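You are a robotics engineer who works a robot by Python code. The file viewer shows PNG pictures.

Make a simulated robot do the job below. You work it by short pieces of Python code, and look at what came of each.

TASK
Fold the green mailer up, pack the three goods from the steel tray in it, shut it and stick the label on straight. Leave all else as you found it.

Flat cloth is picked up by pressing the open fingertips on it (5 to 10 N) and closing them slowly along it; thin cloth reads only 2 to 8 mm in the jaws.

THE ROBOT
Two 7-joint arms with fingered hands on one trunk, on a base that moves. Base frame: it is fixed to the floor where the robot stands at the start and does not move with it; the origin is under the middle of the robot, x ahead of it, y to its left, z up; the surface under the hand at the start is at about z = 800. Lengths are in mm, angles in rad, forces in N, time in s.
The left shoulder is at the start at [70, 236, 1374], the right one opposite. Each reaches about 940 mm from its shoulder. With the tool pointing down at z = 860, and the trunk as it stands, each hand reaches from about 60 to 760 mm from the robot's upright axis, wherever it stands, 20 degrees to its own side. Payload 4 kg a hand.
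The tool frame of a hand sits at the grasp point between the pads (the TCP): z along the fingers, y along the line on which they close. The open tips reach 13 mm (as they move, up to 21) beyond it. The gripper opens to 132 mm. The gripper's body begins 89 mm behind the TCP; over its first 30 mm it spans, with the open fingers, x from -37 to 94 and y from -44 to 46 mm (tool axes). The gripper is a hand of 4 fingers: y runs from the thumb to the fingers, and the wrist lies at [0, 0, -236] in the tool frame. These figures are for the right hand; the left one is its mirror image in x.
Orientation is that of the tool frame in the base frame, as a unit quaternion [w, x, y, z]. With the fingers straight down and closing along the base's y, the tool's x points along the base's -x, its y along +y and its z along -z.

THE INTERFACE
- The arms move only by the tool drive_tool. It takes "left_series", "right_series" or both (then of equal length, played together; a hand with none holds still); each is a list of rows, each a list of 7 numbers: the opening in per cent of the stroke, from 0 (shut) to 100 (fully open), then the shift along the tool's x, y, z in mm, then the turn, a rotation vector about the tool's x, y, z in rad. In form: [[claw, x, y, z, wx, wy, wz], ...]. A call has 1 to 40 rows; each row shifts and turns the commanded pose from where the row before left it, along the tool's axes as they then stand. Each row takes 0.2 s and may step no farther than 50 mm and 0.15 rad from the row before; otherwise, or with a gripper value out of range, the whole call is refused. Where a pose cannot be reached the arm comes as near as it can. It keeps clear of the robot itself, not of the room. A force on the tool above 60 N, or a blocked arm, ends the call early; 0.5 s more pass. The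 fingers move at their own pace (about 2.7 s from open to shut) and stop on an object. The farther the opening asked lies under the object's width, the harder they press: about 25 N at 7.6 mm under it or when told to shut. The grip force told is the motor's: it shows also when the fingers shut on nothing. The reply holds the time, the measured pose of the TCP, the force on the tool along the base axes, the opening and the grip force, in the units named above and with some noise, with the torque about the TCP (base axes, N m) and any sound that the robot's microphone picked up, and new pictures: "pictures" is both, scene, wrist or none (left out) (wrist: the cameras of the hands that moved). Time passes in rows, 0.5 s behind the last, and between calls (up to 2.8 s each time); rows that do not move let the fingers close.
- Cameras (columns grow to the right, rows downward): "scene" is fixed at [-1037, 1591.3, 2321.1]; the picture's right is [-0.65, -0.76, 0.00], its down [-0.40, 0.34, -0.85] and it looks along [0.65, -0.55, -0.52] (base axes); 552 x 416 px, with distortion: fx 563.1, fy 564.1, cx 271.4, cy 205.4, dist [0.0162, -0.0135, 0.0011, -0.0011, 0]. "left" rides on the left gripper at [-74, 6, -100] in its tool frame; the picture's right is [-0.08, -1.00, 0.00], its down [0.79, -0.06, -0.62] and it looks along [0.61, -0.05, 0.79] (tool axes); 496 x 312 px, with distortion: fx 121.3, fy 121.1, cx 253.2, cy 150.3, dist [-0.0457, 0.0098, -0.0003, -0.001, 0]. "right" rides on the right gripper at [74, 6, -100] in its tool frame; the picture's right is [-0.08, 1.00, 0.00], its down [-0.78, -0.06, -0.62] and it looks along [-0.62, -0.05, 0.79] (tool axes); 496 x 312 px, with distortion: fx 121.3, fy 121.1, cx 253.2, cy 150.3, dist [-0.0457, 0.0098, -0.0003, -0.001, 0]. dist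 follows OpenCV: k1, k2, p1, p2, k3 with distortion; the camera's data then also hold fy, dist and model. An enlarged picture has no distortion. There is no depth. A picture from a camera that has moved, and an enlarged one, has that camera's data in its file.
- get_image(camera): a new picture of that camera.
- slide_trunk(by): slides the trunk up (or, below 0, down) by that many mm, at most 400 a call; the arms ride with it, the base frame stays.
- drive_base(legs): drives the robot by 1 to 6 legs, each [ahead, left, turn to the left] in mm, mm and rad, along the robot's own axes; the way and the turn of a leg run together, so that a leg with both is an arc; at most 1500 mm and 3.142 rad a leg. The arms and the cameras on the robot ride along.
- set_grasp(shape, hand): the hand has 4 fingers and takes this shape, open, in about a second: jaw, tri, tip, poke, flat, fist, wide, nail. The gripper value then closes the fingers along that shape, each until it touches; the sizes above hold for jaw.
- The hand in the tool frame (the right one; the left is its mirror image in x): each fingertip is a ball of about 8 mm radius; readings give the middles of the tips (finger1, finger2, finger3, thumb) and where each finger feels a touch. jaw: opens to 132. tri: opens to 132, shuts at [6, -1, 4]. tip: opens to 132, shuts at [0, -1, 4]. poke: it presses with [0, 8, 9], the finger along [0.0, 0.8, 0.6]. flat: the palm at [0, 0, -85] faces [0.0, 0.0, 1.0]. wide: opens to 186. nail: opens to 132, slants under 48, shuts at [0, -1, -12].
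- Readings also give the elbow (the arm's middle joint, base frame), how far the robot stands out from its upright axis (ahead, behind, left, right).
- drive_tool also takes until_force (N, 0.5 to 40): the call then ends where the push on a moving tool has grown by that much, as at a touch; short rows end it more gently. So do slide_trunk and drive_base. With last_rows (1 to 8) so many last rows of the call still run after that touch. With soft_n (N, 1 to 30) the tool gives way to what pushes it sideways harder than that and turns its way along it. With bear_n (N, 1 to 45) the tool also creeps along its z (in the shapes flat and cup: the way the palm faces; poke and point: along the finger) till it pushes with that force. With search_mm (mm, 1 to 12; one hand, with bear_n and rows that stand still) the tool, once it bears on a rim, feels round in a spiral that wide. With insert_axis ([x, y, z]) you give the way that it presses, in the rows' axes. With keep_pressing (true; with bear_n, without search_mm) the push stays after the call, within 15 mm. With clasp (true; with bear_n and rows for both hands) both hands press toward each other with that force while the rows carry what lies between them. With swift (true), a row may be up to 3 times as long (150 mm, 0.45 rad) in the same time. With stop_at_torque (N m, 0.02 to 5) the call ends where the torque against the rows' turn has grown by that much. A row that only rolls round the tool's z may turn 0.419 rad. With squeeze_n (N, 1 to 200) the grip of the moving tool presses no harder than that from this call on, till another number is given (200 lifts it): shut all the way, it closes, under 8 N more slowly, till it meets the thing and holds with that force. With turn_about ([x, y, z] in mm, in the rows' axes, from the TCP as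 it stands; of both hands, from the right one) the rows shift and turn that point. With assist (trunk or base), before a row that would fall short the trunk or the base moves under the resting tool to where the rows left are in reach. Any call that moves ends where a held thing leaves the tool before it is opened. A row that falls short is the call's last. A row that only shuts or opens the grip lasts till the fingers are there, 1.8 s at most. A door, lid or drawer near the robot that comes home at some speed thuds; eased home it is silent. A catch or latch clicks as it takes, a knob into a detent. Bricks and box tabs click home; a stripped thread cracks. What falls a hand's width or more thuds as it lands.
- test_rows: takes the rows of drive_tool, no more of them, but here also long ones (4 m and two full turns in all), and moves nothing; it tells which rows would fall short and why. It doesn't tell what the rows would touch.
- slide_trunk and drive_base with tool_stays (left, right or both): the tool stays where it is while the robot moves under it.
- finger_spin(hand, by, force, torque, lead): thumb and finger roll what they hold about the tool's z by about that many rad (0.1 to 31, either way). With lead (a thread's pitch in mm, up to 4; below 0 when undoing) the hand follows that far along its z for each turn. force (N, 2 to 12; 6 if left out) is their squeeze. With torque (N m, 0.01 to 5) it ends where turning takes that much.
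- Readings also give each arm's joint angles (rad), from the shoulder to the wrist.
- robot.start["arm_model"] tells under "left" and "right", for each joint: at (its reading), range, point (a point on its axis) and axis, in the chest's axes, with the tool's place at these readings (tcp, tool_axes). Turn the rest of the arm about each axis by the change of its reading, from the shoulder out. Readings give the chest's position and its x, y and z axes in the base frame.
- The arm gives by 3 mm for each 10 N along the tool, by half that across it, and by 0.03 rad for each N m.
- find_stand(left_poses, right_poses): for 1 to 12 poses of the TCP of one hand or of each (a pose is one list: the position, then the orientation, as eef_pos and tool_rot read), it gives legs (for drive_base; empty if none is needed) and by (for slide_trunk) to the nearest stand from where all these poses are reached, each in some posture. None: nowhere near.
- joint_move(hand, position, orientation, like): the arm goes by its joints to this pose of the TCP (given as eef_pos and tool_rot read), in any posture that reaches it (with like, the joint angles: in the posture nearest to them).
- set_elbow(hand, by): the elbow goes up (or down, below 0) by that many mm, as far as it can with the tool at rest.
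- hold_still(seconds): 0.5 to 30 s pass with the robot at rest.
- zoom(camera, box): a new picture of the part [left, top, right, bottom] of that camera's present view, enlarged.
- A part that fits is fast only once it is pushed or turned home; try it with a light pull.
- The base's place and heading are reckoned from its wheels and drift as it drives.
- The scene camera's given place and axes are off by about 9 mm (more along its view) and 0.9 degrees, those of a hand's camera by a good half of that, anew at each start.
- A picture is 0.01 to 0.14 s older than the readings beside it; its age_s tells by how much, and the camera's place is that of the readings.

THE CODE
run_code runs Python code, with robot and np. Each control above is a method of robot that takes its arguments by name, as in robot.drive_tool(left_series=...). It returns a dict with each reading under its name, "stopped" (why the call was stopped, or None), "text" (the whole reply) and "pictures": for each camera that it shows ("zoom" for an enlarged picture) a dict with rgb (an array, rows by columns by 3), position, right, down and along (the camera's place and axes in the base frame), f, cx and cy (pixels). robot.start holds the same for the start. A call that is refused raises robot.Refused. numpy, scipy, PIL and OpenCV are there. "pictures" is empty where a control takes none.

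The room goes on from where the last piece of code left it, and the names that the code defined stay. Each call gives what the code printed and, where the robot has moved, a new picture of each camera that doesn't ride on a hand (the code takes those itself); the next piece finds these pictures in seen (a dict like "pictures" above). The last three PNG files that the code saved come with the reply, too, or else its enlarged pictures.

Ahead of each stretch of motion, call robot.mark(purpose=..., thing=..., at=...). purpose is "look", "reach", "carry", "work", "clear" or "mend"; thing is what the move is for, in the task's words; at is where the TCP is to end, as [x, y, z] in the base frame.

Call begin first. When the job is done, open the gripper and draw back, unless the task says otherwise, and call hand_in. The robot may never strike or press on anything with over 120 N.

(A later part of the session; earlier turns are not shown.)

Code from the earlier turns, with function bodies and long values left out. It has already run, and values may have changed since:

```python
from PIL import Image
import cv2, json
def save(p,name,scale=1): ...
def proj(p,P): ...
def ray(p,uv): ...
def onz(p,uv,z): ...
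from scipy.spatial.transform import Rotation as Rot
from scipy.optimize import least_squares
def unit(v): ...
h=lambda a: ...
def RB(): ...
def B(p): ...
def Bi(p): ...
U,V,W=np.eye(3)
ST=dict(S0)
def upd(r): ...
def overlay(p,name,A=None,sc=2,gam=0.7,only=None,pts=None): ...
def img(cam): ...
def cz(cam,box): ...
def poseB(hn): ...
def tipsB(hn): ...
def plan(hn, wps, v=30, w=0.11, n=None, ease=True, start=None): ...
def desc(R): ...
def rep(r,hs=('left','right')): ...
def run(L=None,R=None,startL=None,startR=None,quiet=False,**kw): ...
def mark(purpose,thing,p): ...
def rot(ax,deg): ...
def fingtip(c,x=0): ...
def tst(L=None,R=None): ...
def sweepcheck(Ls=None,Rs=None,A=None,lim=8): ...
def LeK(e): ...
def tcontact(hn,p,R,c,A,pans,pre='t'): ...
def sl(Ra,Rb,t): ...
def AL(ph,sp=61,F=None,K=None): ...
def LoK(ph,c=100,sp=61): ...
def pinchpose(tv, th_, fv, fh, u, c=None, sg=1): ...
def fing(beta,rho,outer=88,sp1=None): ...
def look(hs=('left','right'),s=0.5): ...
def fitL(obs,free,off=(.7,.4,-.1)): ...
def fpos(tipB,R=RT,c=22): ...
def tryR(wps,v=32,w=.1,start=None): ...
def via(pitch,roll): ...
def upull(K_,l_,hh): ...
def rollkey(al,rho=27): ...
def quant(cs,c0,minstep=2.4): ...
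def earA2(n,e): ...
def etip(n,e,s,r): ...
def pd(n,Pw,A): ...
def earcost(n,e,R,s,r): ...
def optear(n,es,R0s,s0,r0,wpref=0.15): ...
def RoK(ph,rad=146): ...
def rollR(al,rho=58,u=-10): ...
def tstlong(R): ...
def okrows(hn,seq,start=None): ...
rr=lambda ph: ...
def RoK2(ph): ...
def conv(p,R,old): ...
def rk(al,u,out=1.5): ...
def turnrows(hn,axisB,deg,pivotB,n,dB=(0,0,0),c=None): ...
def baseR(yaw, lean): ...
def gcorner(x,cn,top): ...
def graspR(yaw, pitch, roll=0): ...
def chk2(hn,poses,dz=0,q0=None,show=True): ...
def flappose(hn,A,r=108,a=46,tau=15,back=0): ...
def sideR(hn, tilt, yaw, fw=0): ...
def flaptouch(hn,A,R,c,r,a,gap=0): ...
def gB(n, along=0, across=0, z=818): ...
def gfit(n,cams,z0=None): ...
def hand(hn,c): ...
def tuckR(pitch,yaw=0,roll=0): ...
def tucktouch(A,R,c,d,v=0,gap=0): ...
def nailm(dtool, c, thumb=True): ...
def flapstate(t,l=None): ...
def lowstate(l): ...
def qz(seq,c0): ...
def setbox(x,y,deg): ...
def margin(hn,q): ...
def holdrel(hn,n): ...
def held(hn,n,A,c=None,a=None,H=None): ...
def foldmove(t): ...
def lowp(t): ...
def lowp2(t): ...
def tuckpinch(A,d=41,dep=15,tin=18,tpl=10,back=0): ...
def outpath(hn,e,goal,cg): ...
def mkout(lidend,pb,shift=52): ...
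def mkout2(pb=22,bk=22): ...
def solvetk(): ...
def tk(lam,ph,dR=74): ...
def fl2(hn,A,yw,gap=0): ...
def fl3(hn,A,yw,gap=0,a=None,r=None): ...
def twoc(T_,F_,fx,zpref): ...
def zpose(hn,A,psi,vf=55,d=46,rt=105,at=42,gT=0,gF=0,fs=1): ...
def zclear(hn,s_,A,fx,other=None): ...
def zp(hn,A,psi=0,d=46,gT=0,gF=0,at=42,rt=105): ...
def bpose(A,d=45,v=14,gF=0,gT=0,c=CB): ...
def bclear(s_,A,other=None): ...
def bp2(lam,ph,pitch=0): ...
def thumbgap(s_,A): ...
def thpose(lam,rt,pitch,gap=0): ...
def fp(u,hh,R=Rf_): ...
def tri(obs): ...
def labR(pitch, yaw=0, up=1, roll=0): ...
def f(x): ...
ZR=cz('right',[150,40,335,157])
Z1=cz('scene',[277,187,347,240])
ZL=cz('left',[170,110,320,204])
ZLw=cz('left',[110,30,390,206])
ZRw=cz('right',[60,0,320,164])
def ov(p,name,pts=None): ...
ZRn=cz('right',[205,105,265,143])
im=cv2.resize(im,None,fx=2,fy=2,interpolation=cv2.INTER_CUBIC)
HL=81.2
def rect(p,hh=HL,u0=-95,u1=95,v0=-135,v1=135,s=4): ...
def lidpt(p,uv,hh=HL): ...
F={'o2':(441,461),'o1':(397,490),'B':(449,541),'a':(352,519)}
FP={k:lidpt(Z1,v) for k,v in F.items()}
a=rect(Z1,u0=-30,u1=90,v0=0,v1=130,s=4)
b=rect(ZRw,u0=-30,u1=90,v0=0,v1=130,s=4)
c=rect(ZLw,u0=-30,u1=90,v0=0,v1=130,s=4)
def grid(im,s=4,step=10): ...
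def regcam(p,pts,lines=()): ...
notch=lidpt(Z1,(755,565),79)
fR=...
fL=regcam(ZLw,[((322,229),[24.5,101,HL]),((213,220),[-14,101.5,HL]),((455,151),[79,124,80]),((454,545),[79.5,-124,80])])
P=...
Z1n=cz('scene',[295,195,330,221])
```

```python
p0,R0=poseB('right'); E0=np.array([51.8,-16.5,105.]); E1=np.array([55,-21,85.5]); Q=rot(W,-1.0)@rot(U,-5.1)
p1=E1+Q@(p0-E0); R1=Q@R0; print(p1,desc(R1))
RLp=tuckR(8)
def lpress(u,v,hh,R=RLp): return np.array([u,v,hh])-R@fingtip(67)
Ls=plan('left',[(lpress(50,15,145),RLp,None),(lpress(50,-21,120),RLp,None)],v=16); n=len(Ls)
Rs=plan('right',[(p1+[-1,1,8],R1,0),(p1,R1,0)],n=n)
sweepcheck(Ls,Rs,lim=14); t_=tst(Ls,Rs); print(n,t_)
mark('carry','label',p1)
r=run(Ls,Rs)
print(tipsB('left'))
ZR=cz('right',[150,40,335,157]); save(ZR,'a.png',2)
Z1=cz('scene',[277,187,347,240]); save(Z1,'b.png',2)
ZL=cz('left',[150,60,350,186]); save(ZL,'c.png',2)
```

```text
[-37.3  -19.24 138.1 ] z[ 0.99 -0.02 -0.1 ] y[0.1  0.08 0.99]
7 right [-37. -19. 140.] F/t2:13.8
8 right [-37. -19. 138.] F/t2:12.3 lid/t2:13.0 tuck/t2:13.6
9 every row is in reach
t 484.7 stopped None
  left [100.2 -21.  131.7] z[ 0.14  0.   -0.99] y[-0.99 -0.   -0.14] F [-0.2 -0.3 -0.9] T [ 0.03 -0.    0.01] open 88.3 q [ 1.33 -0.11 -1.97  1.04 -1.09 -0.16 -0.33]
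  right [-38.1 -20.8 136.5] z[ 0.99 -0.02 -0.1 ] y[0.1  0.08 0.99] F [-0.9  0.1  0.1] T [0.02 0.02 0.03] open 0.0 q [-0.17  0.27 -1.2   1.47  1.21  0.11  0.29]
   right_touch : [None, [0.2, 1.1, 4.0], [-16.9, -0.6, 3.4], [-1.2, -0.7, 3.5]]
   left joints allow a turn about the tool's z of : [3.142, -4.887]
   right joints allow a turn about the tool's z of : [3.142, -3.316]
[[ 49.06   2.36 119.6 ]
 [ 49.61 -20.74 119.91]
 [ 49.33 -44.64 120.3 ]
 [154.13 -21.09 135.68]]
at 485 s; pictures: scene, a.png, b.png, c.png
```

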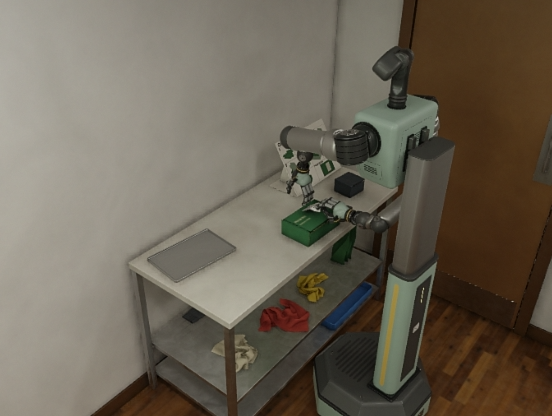

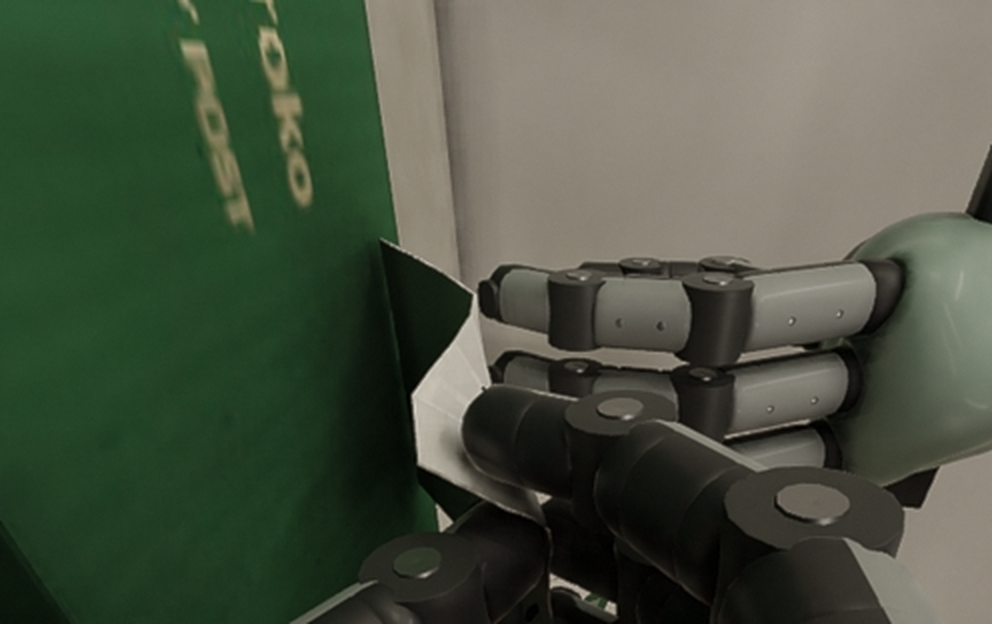

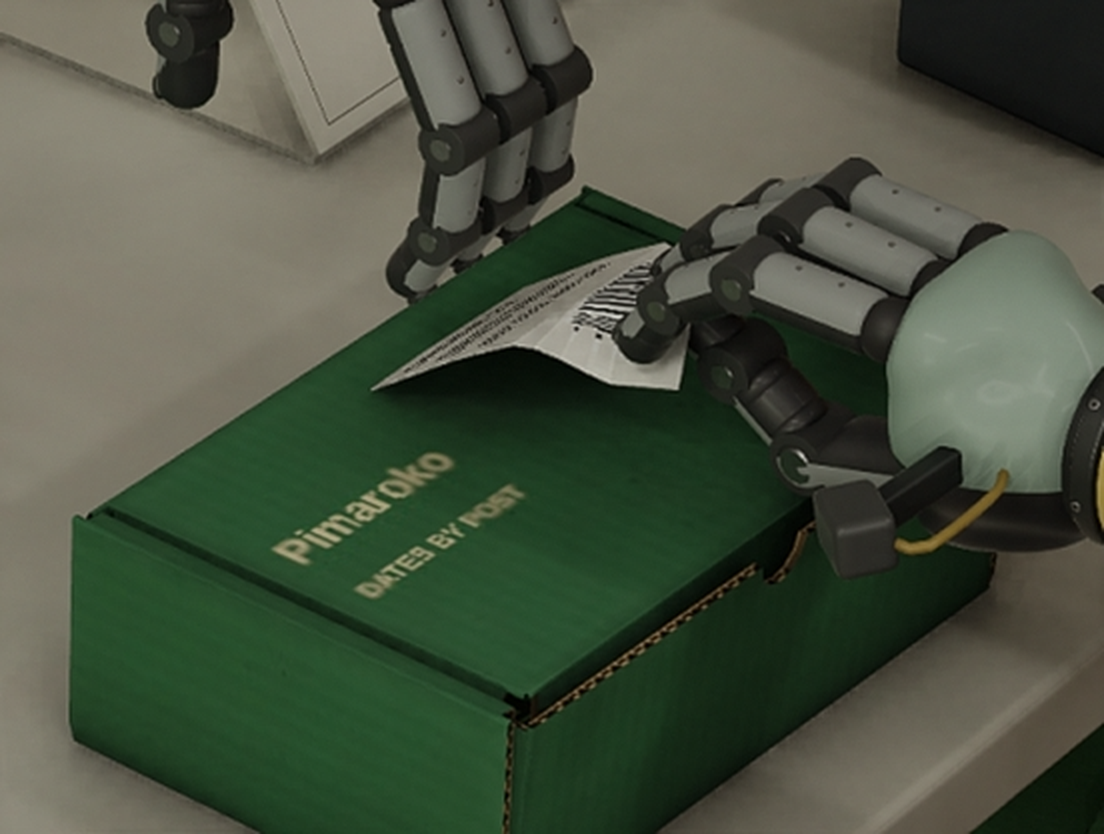

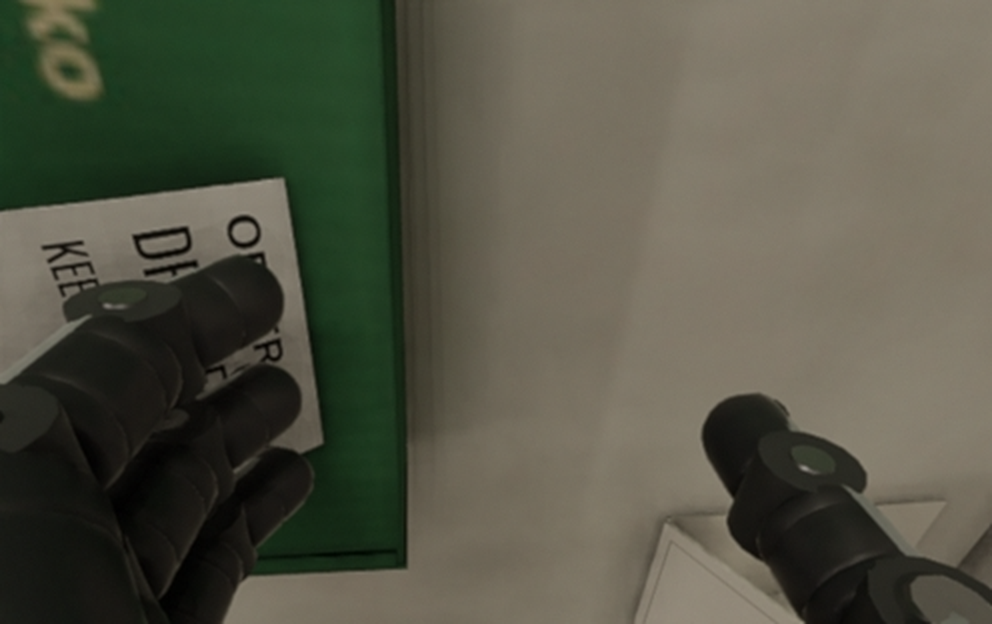

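```python
for nm,o in [('farL',[(Z1,(371,390)),(fL(ZL),(284,178)),(fR(ZR),(380,238))]),('farR',[(fR(ZR),(418,482)),(fL(ZL),(323,444))])]:
    P,e=tri(o); print(nm,Bi(P).round(1),e,((proj(Z1,P)[0]+.5)*2-.5).round())
for hh in (82,85.5):
    print(hh,[lidpt(fL(ZL),a,hh).round(1) for a in [(284,178),(323,444)]],lidpt(Z1,(371,390),hh).round(1))
print('back edge',[lidpt(fL(ZL),a,80).round(1) for a in [(394,0),(402,300),(407,567)]],'o',lidpt(fL(ZL),(72,70)).round(1))
print('back edge scene',[lidpt(Z1,a,80.5).round(1) for a in [(115,503),(380,327),(570,200)]])
a=rect(fL(ZL),hh=83,u0=-10,u1=90,v0=-130,v1=50,s=5); Image.fromarray(grid(a,5)).save('a.png')
```

```text
farL [54.7 14.1 83.4] [1.7, 3.0, 1.6] [374. 386.]
farR [ 54.3 -61.6  84.8] [1.6, 1.6] [529. 281.]
82 [array([53.4, 10.8, 82. ]), array([ 53.2, -65.8,  82. ])] [55.3 15.  82. ]
85.5 [array([54.1, 11.7, 85.5]), array([ 53.9, -63.1,  85.5])] [52.  19.4 85.5]
back edge [array([79.2, 44.8, 80. ]), array([ 78.7, -19. ,  80. ]), array([  77.1, -128.3,   80. ])] o [16.2 28.6 81.2]
back edge scene [array([ 75.4, 111.2,  80.5]), array([ 76.6, -16.6,  80.5]), array([  77.9, -113.7,   80.5])]
at 485 s; pictures: a.png
```

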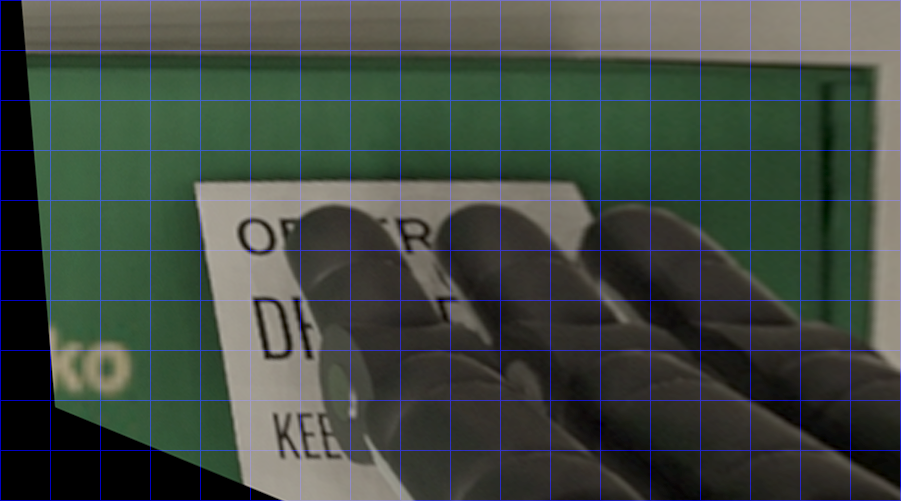

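```python
p0,R0=poseB('right'); pl,Rl=poseB('left')
tg=lpress(45,-21,84)
dR=[(0.3,1.8,0.3),(0.6,3,0),(0.6,3,-2.5),(0.6,3,-5),(0.6,3,-7)]
Ls=[(pl+(tg-pl)*np.array([min(1,t*1.6),1,t]),RLp,67) for t in np.linspace(0,1,11)[1:]]
Rs=[(p0+np.array(d),R0,0) for d in dR]; Rs+=[Rs[-1]]*(len(Ls)-len(Rs))
sweepcheck(Ls,Rs,lim=8)
mark('work','label',tg)
r=run(Ls,Rs,until_force=3)
print(tipsB('left'),r.get('left_touch'))
ZR=cz('right',[150,40,335,157]); save(ZR,'a.png',2)
Z1=cz('scene',[277,187,347,240]); save(Z1,'b.png',2)
ZL=cz('left',[130,60,350,199]); save(ZL,'c.png',2)
```

```text
3 right [-37. -18. 132.] F/t2:5.7 lid/t2:7.5 tuck/t2:7.8
4 right [-37. -18. 130.] F/t2:3.7 lid/t2:5.9 lid/t1:7.9 tuck/t2:6.1
5 right [-37. -18. 130.] F/t2:3.7 lid/t2:5.9 lid/t1:7.9 tuck/t2:6.1
6 left [ 96. -21. 107.] lid/ftip:5.0
6 right [-37. -18. 130.] F/t2:3.7 lid/t2:5.9 lid/t1:7.9 tuck/t2:6.1
7 left [ 96. -21. 103.] lid/ftip:1.5
7 right [-37. -18. 130.] F/t2:3.7 lid/t2:5.9 lid/t1:7.9 tuck/t2:6.1
8 left [ 96. -21. 100.] lid/ftip:-2.1 lid/f0:5.8
8 right [-37. -18. 130.] F/t2:3.7 lid/t2:5.9 lid/t1:7.9 tuck/t2:6.1
9 left [ 96. -21.  96.] lid/ftip:-5.6 lid/f0:2.3
9 right [-37. -18. 130.] F/t2:3.7 lid/t2:5.9 lid/t1:7.9 tuck/t2:6.1
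t 487.1 stopped stopped in row 9 (left hand): the force on the tool changed by as much as was asked; the commanded pose now lies on the row's line, as far along as the tool got
  left [ 97.3 -20.1 104.5] z[ 0.13 -0.   -0.99] y[-0.99 -0.   -0.13] F [ 1.2 -0.2  1.1] T [-0.04  0.1  -0.03] open 88.2 q [ 1.28 -0.13 -2.    0.99 -1.04 -0.16 -0.36]
  right [-35.2 -17.  128.4] z[ 1.   -0.02 -0.1 ] y[0.1  0.09 0.99] F [-0.1 -0.2 -1.1] T [0.   0.01 0.02] open 0.0 q [-0.16  0.25 -1.2   1.42  1.2   0.13  0.3 ]
   left_touch : [None, None, [22.8, 55.2, 13.3], None]
   right_touch : [None, [-0.1, 1.2, 4.1], [-16.2, -1.4, 3.3], [0.5, 0.2, 5.6]]
   left joints allow a turn about the tool's z of : [2.967, -5.061]
   right joints allow a turn about the tool's z of : [3.142, -3.316]
   stopped in row 9 (left hand) : the force on the tool changed by as much as was asked; the commanded pose now lies on the row's line, as far along as the tool got
[[ 46.15   3.21  92.4 ]
 [ 46.69 -19.89  92.79]
 [ 46.41 -43.79  93.28]
 [151.24 -20.2  108.39]] [None, None, [22.8, 55.2, 13.3], None]
at 487 s; pictures: scene, a.png, b.png, c.png
```

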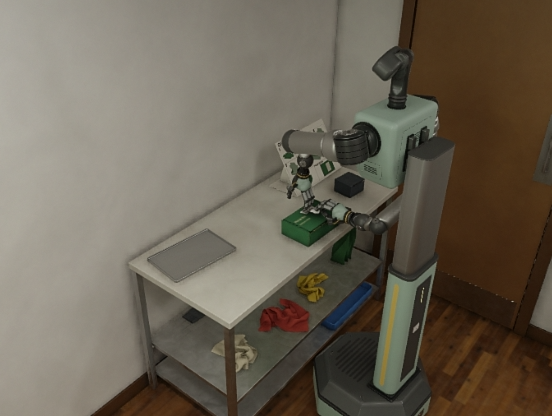

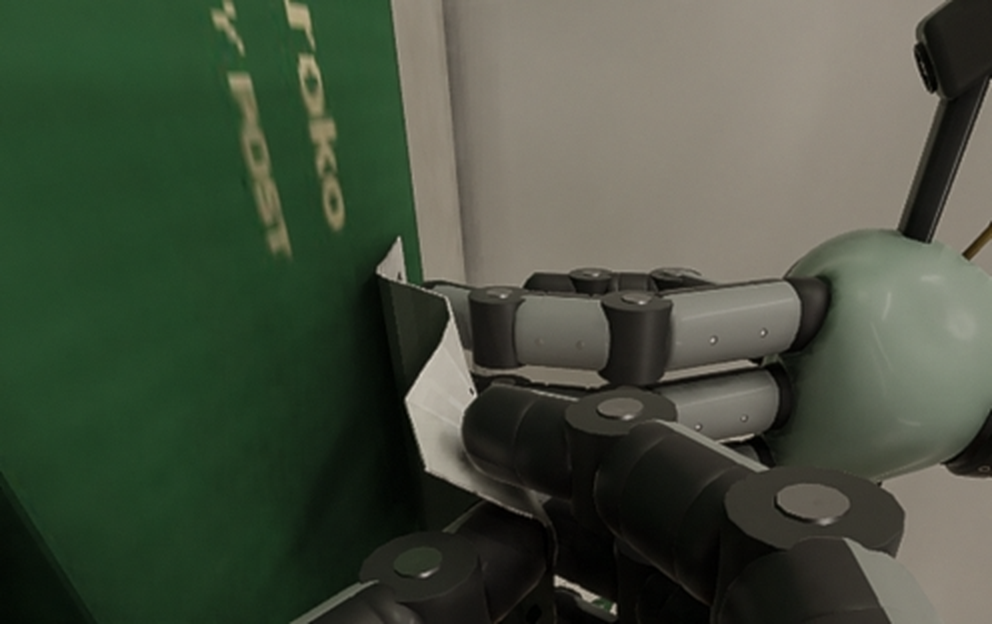

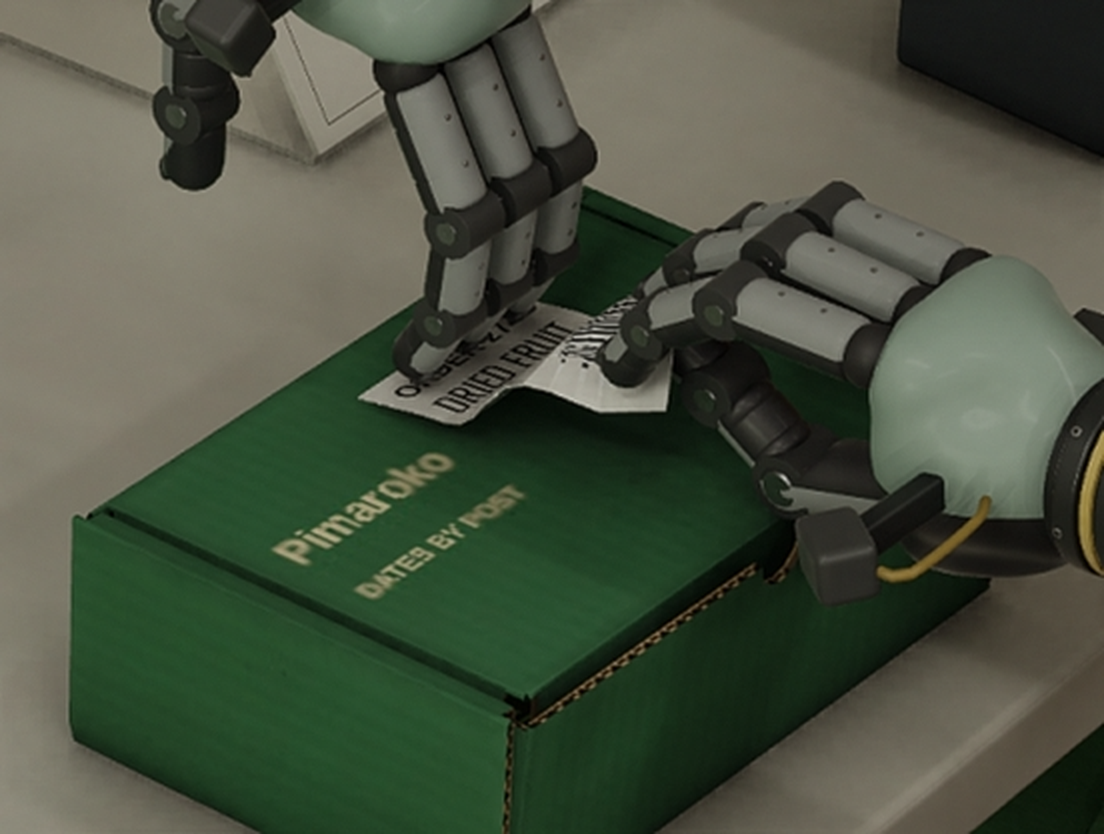

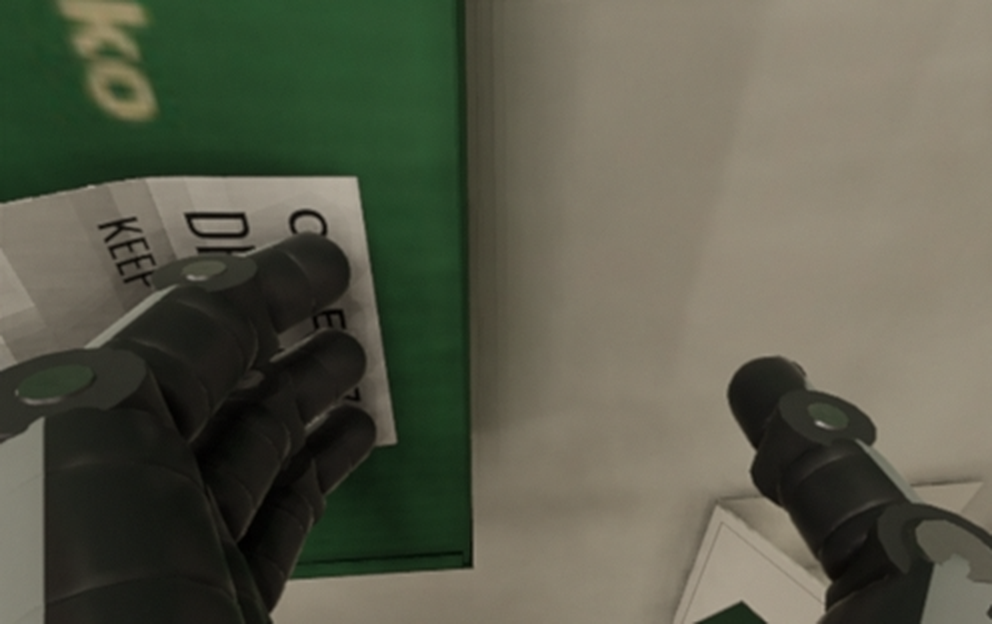

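```python
print('label L cam',[lidpt(fL(ZL),a,82).round(1) for a in [(357,177),(397,443),(146,177)]])
print('back edge',[lidpt(fL(ZL),a,80.5).round(1) for a in [(464,0),(469,300),(472,567)]])
print('scene',[lidpt(Z1,a,82).round(1) for a in [(358,398),(457,426)]])
Z1n=cz('scene',[295,198,330,224]); save(Z1n,'a.png',2)
a=rect(fL(ZL),hh=82,u0=-10,u1=90,v0=-130,v1=50,s=5); b=rect(Z1,hh=82,u0=-10,u1=90,v0=-130,v1=50,s=5); Image.fromarray(np.vstack([grid(a,5),grid(b,5)])).save('b.png')
for nm,o in [('farL',[(Z1,(358,398)),(fL(ZL),(357,177)),(fR(ZR),(400,236))]),('bendL',[(Z1,(457,426)),(fL(ZL),(146,177)),(fR(ZR),(376,272))]),('L2',[(Z1,(597,412)),(fR(ZR),(405,403))]),('nearL',[(Z1,(665,412)),(fR(ZR),(426,470))])]:
    P,e=tri(o); print(nm,Bi(P).round(1),e)
```

```text
label L cam [array([55.4, 17.2, 82. ]), array([ 55.9, -58.2,  82. ]), array([15.1, 15.3, 82. ])]
back edge [array([78.2, 48.3, 80.5]), array([ 78. , -11.6,  80.5]), array([  77.1, -125.8,   80.5])]
scene [array([55.5, 21. , 82. ]), array([23.7, 13.8, 82. ])]
farL [56.  19.1 81.9] [1.2, 1.9, 1.0]
bendL [19.  18.8 87.5] [1.3, 1.9, 0.7]
L2 [-22.7   7.5 104.2] [0.5, 0.5]
nearL [-47.2   7.8 114.6] [0.5, 0.5]
at 487 s; pictures: a.png, b.png
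```

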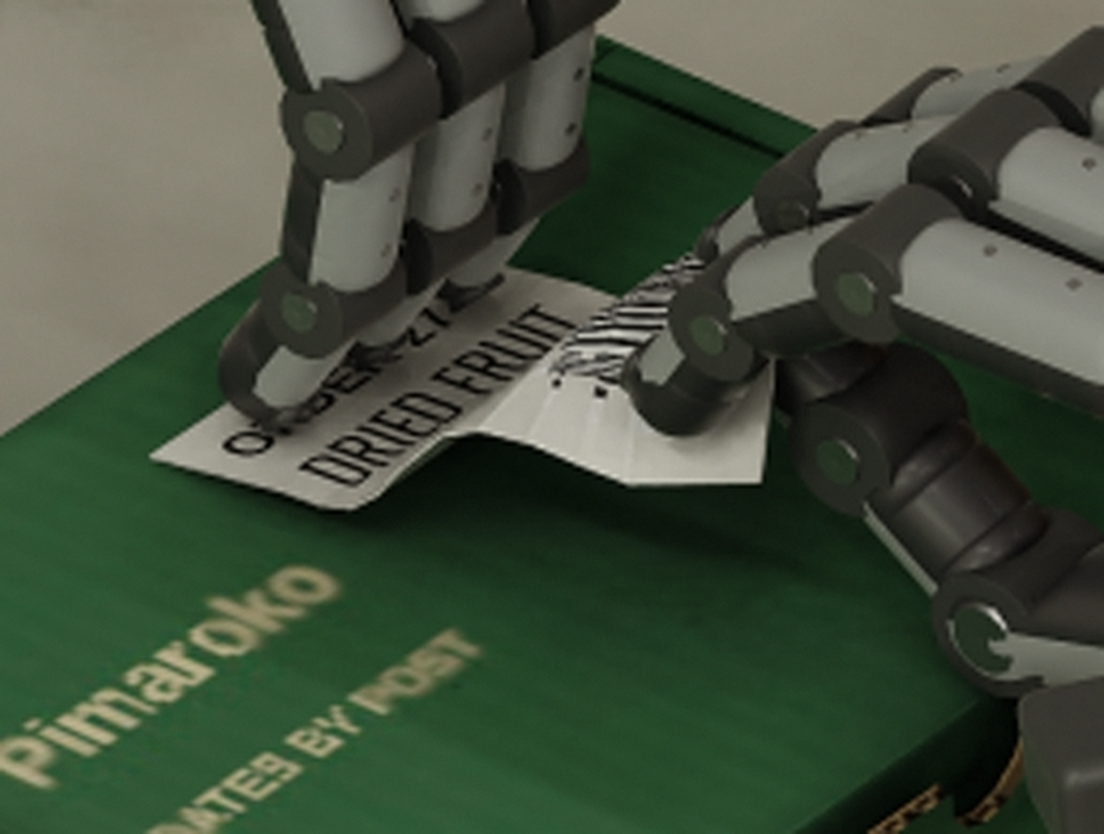

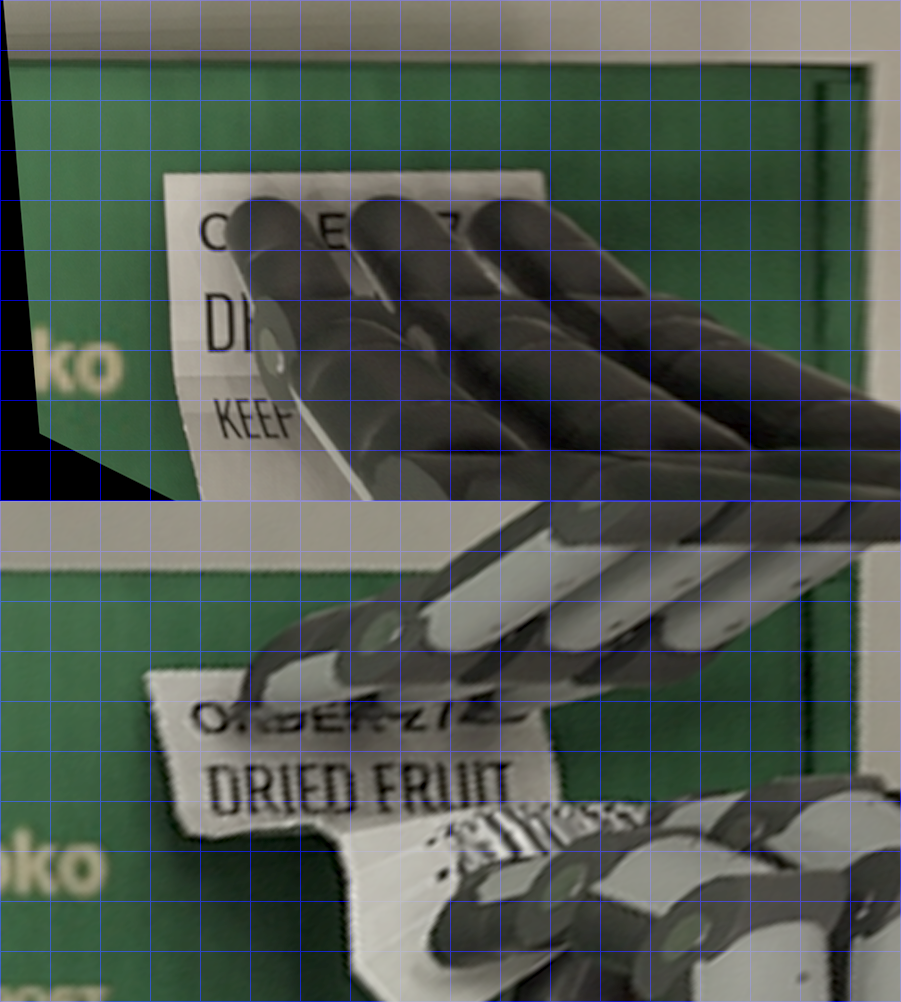

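```python
pl,Rl=poseB('left')
mark('work','label',pl)
r=upd(robot.drive_tool(left_series=[[67,0,0,0,0,0,0]]*3,bear_n=5,keep_pressing=True)); rep(r,['left']); print(tipsB('left'))
p0,R0=poseB('right')
Re=labR(14,0)
Rs=[(p0+[0,0,1.5],R0,6),(p0+[-1,0,4],R0,12),(p0+[-4,0,7],R0,16),(p0+[-12,0,8],R0,16)]
Rs+=plan('right',[(np.array([-75,-19,134.]),rot(U,-2)@labR(9,0),16),(np.array([-108,-20,118.]),Re,16)],v=14,start=(Rs[-1][0],R0),ease=False)
Rs=[(a,b,c if i<4 else 16) for i,(a,b,c) in enumerate(Rs)]
sweepcheck(None,Rs,lim=6); print(len(Rs),tst(None,Rs))
mark('clear','label',Rs[-1][0])
r=run(None,Rs)
ZR=cz('right',[100,20,335,168]); save(ZR,'a.png',2)
Z1=cz('scene',[277,187,347,240]); save(Z1,'b.png',2)
PL=img('left'); save(PL,'c.png',2)
```

```text
t 487.9 stopped None
  left [ 97.1 -20.7 104.2] z[ 0.13 -0.   -0.99] y[-0.99 -0.   -0.13] F [0.2 0.8 3.3] T [-0.07  0.18 -0.03] open 88.0 q [ 1.28 -0.13 -2.    0.98 -1.04 -0.16 -0.36]
   left_mean force : [-0.55, -0.13, 2.76]
   left_still pressing with : 5
   left_touch : [None, None, [23.0, 54.9, 14.0], None]
   right_mean force : [0.48, -0.23, -0.56]
   right_touch : [None, [-0.5, 0.9, 3.8], [-16.3, -1.6, 2.6], [-1.0, -0.1, 4.7]]
   left joints allow a turn about the tool's z of : [2.967, -5.061]
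[[ 45.96   2.63  92.1 ]
 [ 46.49 -20.47  92.49]
 [ 45.73 -44.17  92.11]
 [151.05 -20.78 108.09]]
0 right [-35. -17. 130.] F/t2:0.9 lid/t2:3.1 lid/t1:5.1 tuck/t2:3.2
1 right [-36. -17. 132.] F/t2:1.2 lid/t2:4.6 lid/t1:5.2 tuck/t2:4.6
2 right [-39. -17. 135.] F/t2:3.5
9 every row is in reach
t 490.4 stopped None
  left [ 97.  -19.5 102. ] z[ 0.13 -0.   -0.99] y[-0.99 -0.   -0.13] F [0.  0.  4.7] T [ 0.01  0.25 -0.04] open 88.0 q [ 1.27 -0.13 -2.    0.97 -1.04 -0.16 -0.37]
  right [-108.9  -18.9  119.6] z[ 0.97  0.   -0.24] y[ 0.24 -0.    0.97] F [-0.6 -0.5  0.6] T [0.01 0.03 0.02] open 22.1 q [-0.3   0.34 -1.23  1.6   1.2   0.07  0.3 ]
   left_still pressing with : 5
   left_touch : [[-23.7, 53.9, 14.6], [-0.1, 54.8, 14.0], [23.5, 55.1, 14.3], None]
   right_touch : [None, None, None, [-0.4, -14.2, 6.9]]
   right joints allow a turn about the tool's z of : [3.142, -3.316]
at 491 s; pictures: scene, a.png, b.png, c.png
```

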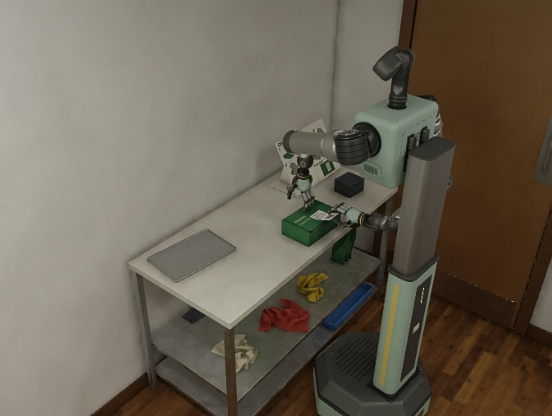

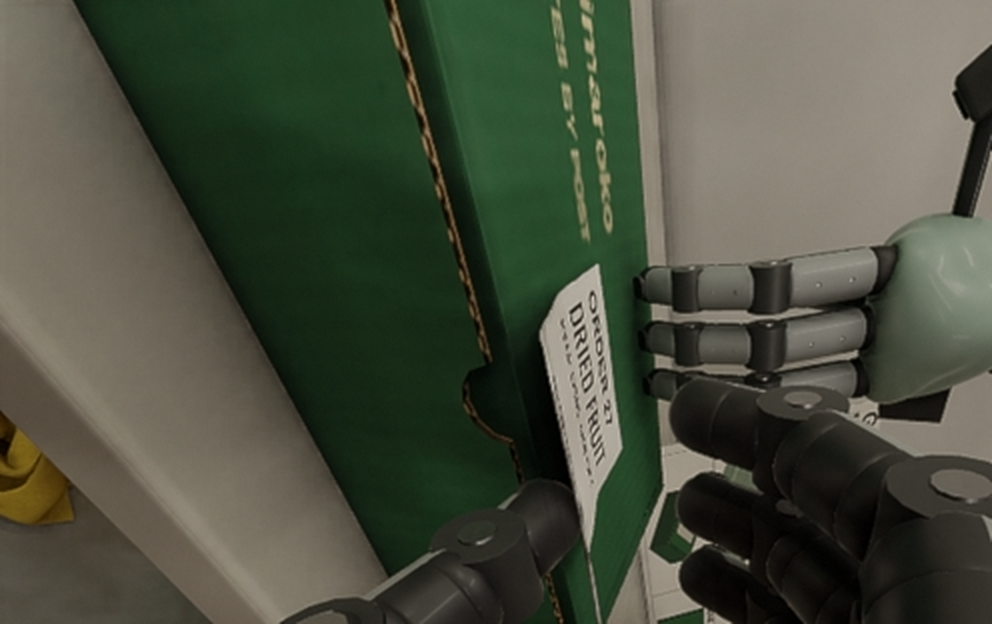

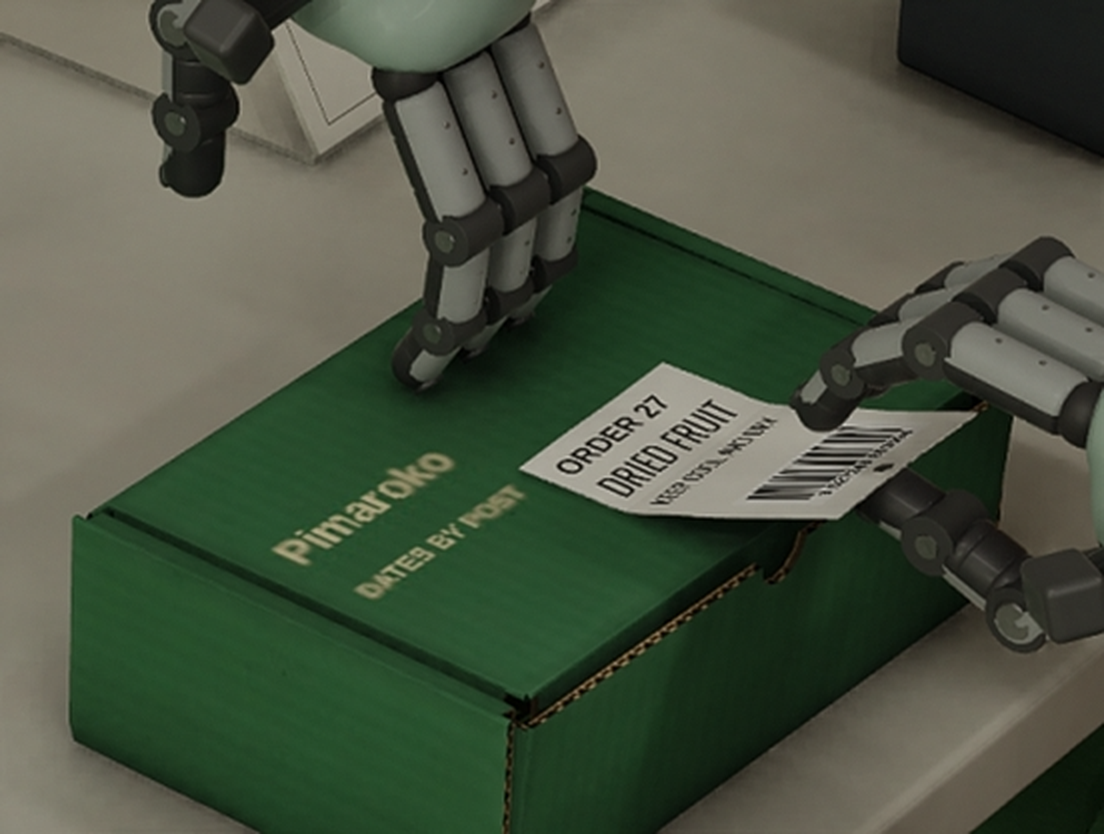

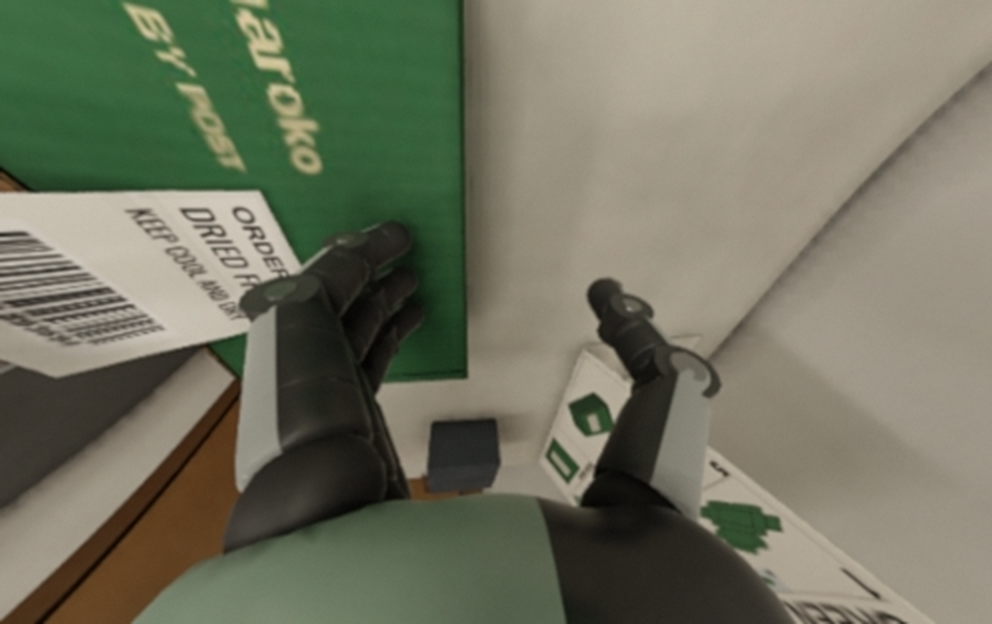

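```python
Z1n=cz('scene',[307,205,342,231]); save(Z1n,'a.png',2)
ZRn=cz('right',[215,75,295,165]); im=np.asarray(ZRn['rgb']).astype(np.uint8); im=cv2.resize(im,None,fx=2,fy=2,interpolation=cv2.INTER_CUBIC); Image.fromarray((255*(im/255.)**.7).astype(np.uint8)).save('b.png')
ZLn=cz('left',[0,80,170,195]); save(ZLn,'c.png',2)
for nm,o in [('farL',[(Z1,(519,468)),(fL(PL),(259,190)),(fR(ZR),(598,263))]),('farR',[(Z1,(663,362)),(fR(ZR),(622,447))]),('bendL',[(Z1,(620,512)),(fR(ZR),(556,297))]),('nearL',[(Z1,(835,519)),(fR(ZR),(589,552))])]:
    P,e=tri(o); print(nm,Bi(P).round(1),e)
print(tipsB('right'),poseB('right'))
```

```text
farL [-3.8 20.2 84. ] [1.6, 2.1, 2.0]
farR [ -3.8 -52.3  85.3] [0.8, 0.8]
bendL [-40.2  18.2  82. ] [0.5, 0.5]
nearL [-99.5 -22.9  97.7] [15.2, 15.2]
[[ -99.95    4.6   136.02]
 [-100.07  -19.61  137.  ]
 [ -99.23  -41.51  136.92]
 [-110.66  -18.87   97.28]] (array([-108.88,  -18.85,  119.6 ]), array([[-0.  ,  0.24,  0.97],
       [ 1.  , -0.  ,  0.  ],
       [ 0.  ,  0.97, -0.24]]))
at 491 s; pictures: a.png, b.png, c.png
```

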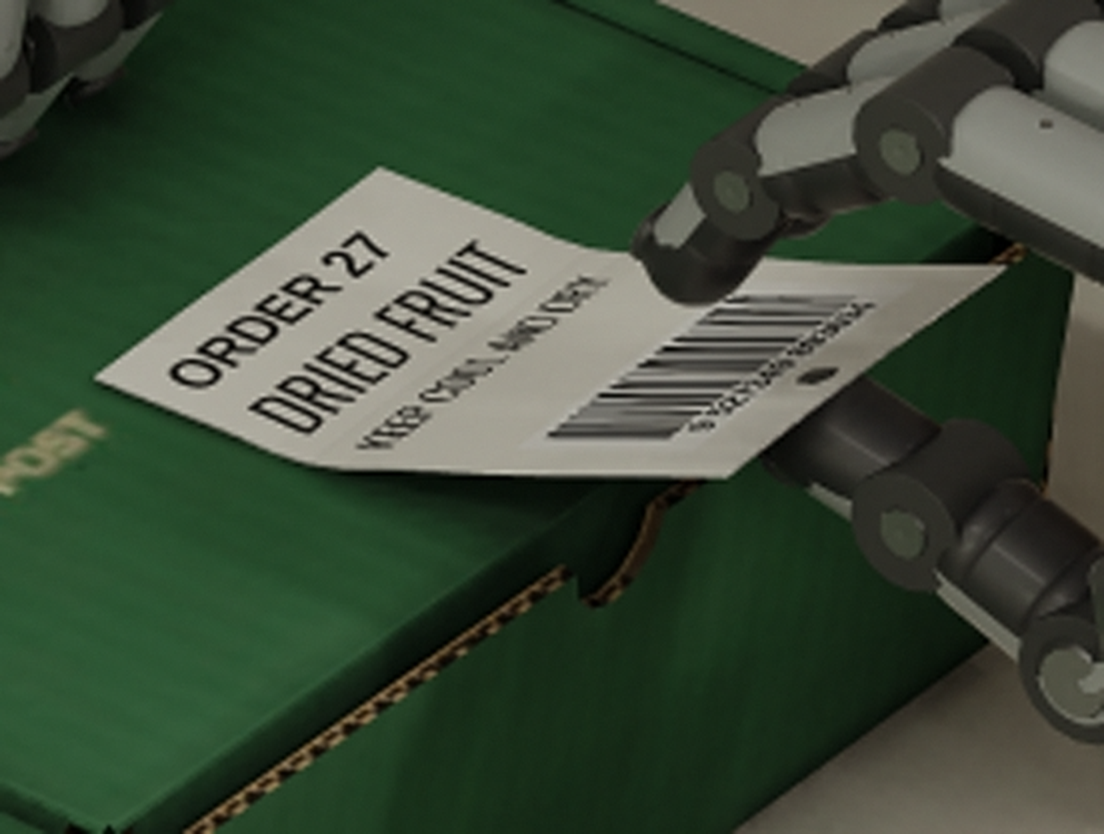

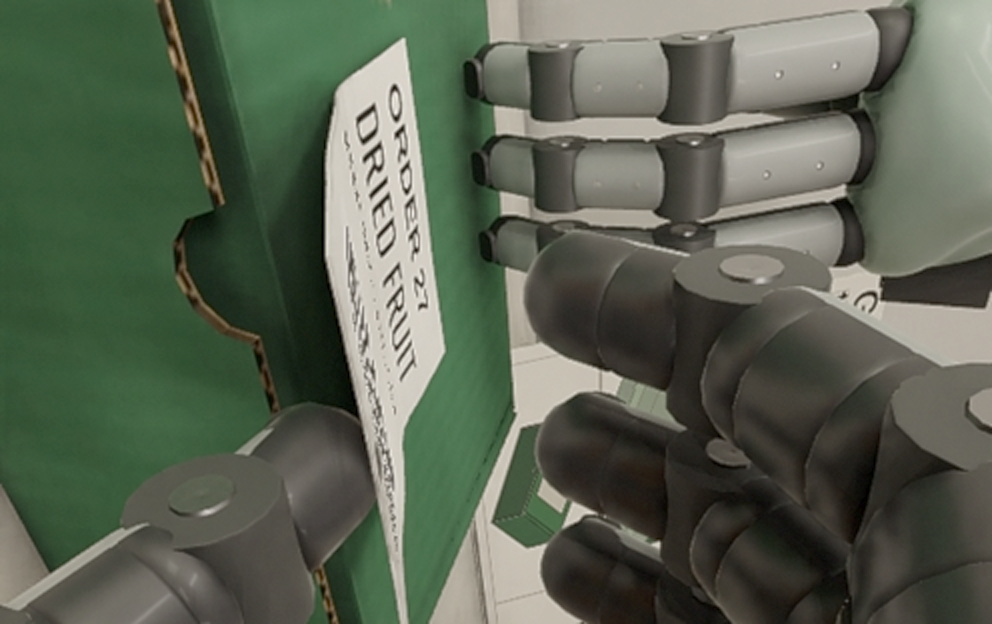

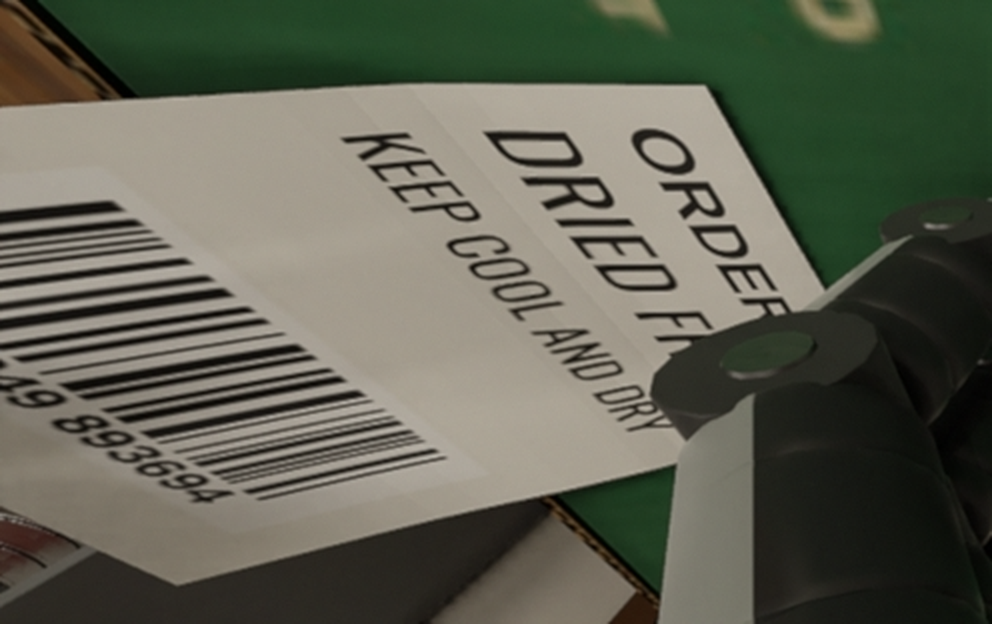

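```python
p0,R0=poseB('right'); pl,Rl=poseB('left')
y=R0[:,1]
pa=p0-y*10+np.array([1,0,0])
Rs=[(p0-y*3,R0,11),(p0-y*6.5,R0,6),(pa,R0,0),(pa,R0,0),(pa,R0,0),(pa,R0,0)]
Ls=plan('left',[(lpress(44,-20,100),RLp,67),(lpress(38,-20,108),RLp,67)],n=len(Rs))
sweepcheck(Ls,Rs,lim=5)
mark('mend','label',pa)
r=run(Ls,Rs,squeeze_n=4)
print(tipsB('right'),ST['right_grip_force'],r.get('right_touch'),ST['right_fingertips'])
ZR=cz('right',[170,50,335,175]); save(ZR,'a.png',2)
Z1=cz('scene',[277,187,347,240]); save(Z1,'b.png',2)
```

```text
0 left [ 97. -20. 104.] lid/ftip:2.0
t 492.3 stopped None
  left [ 89.3 -20.4 117.9] z[ 0.15  0.01 -0.99] y[-0.99  0.   -0.15] F [-0.5  0.2  1. ] T [ 0.03  0.   -0.04] open 88.0 q [ 1.31 -0.11 -1.98  1.07 -1.07 -0.2  -0.31]
  right [-109.5  -18.4  110.2] z[ 0.97  0.   -0.24] y[ 0.24 -0.    0.97] F [-1.  -0.4 -1. ] T [-0.04 -0.02  0.01] open 18.0 q [-0.3   0.32 -1.22  1.55  1.19  0.08  0.33]
   right_touch : [None, None, None, [0.1, -6.3, 3.1]]
   left joints allow a turn about the tool's z of : [3.142, -5.061]
   right joints allow a turn about the tool's z of : [3.142, -3.316]
[[-101.76    3.93  124.12]
 [-101.81  -18.67  123.96]
 [-102.47  -41.57  123.84]
 [-111.21  -18.88   94.96]] 4.5 [None, None, None, [0.1, -6.3, 3.1]] [[22.4, 15.3, 4.3], [-0.2, 15.2, 4.2], [-23.1, 15.0, 3.5], [-0.5, -15.2, 2.0]]
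at 493 s; pictures: scene, a.png, b.png
```

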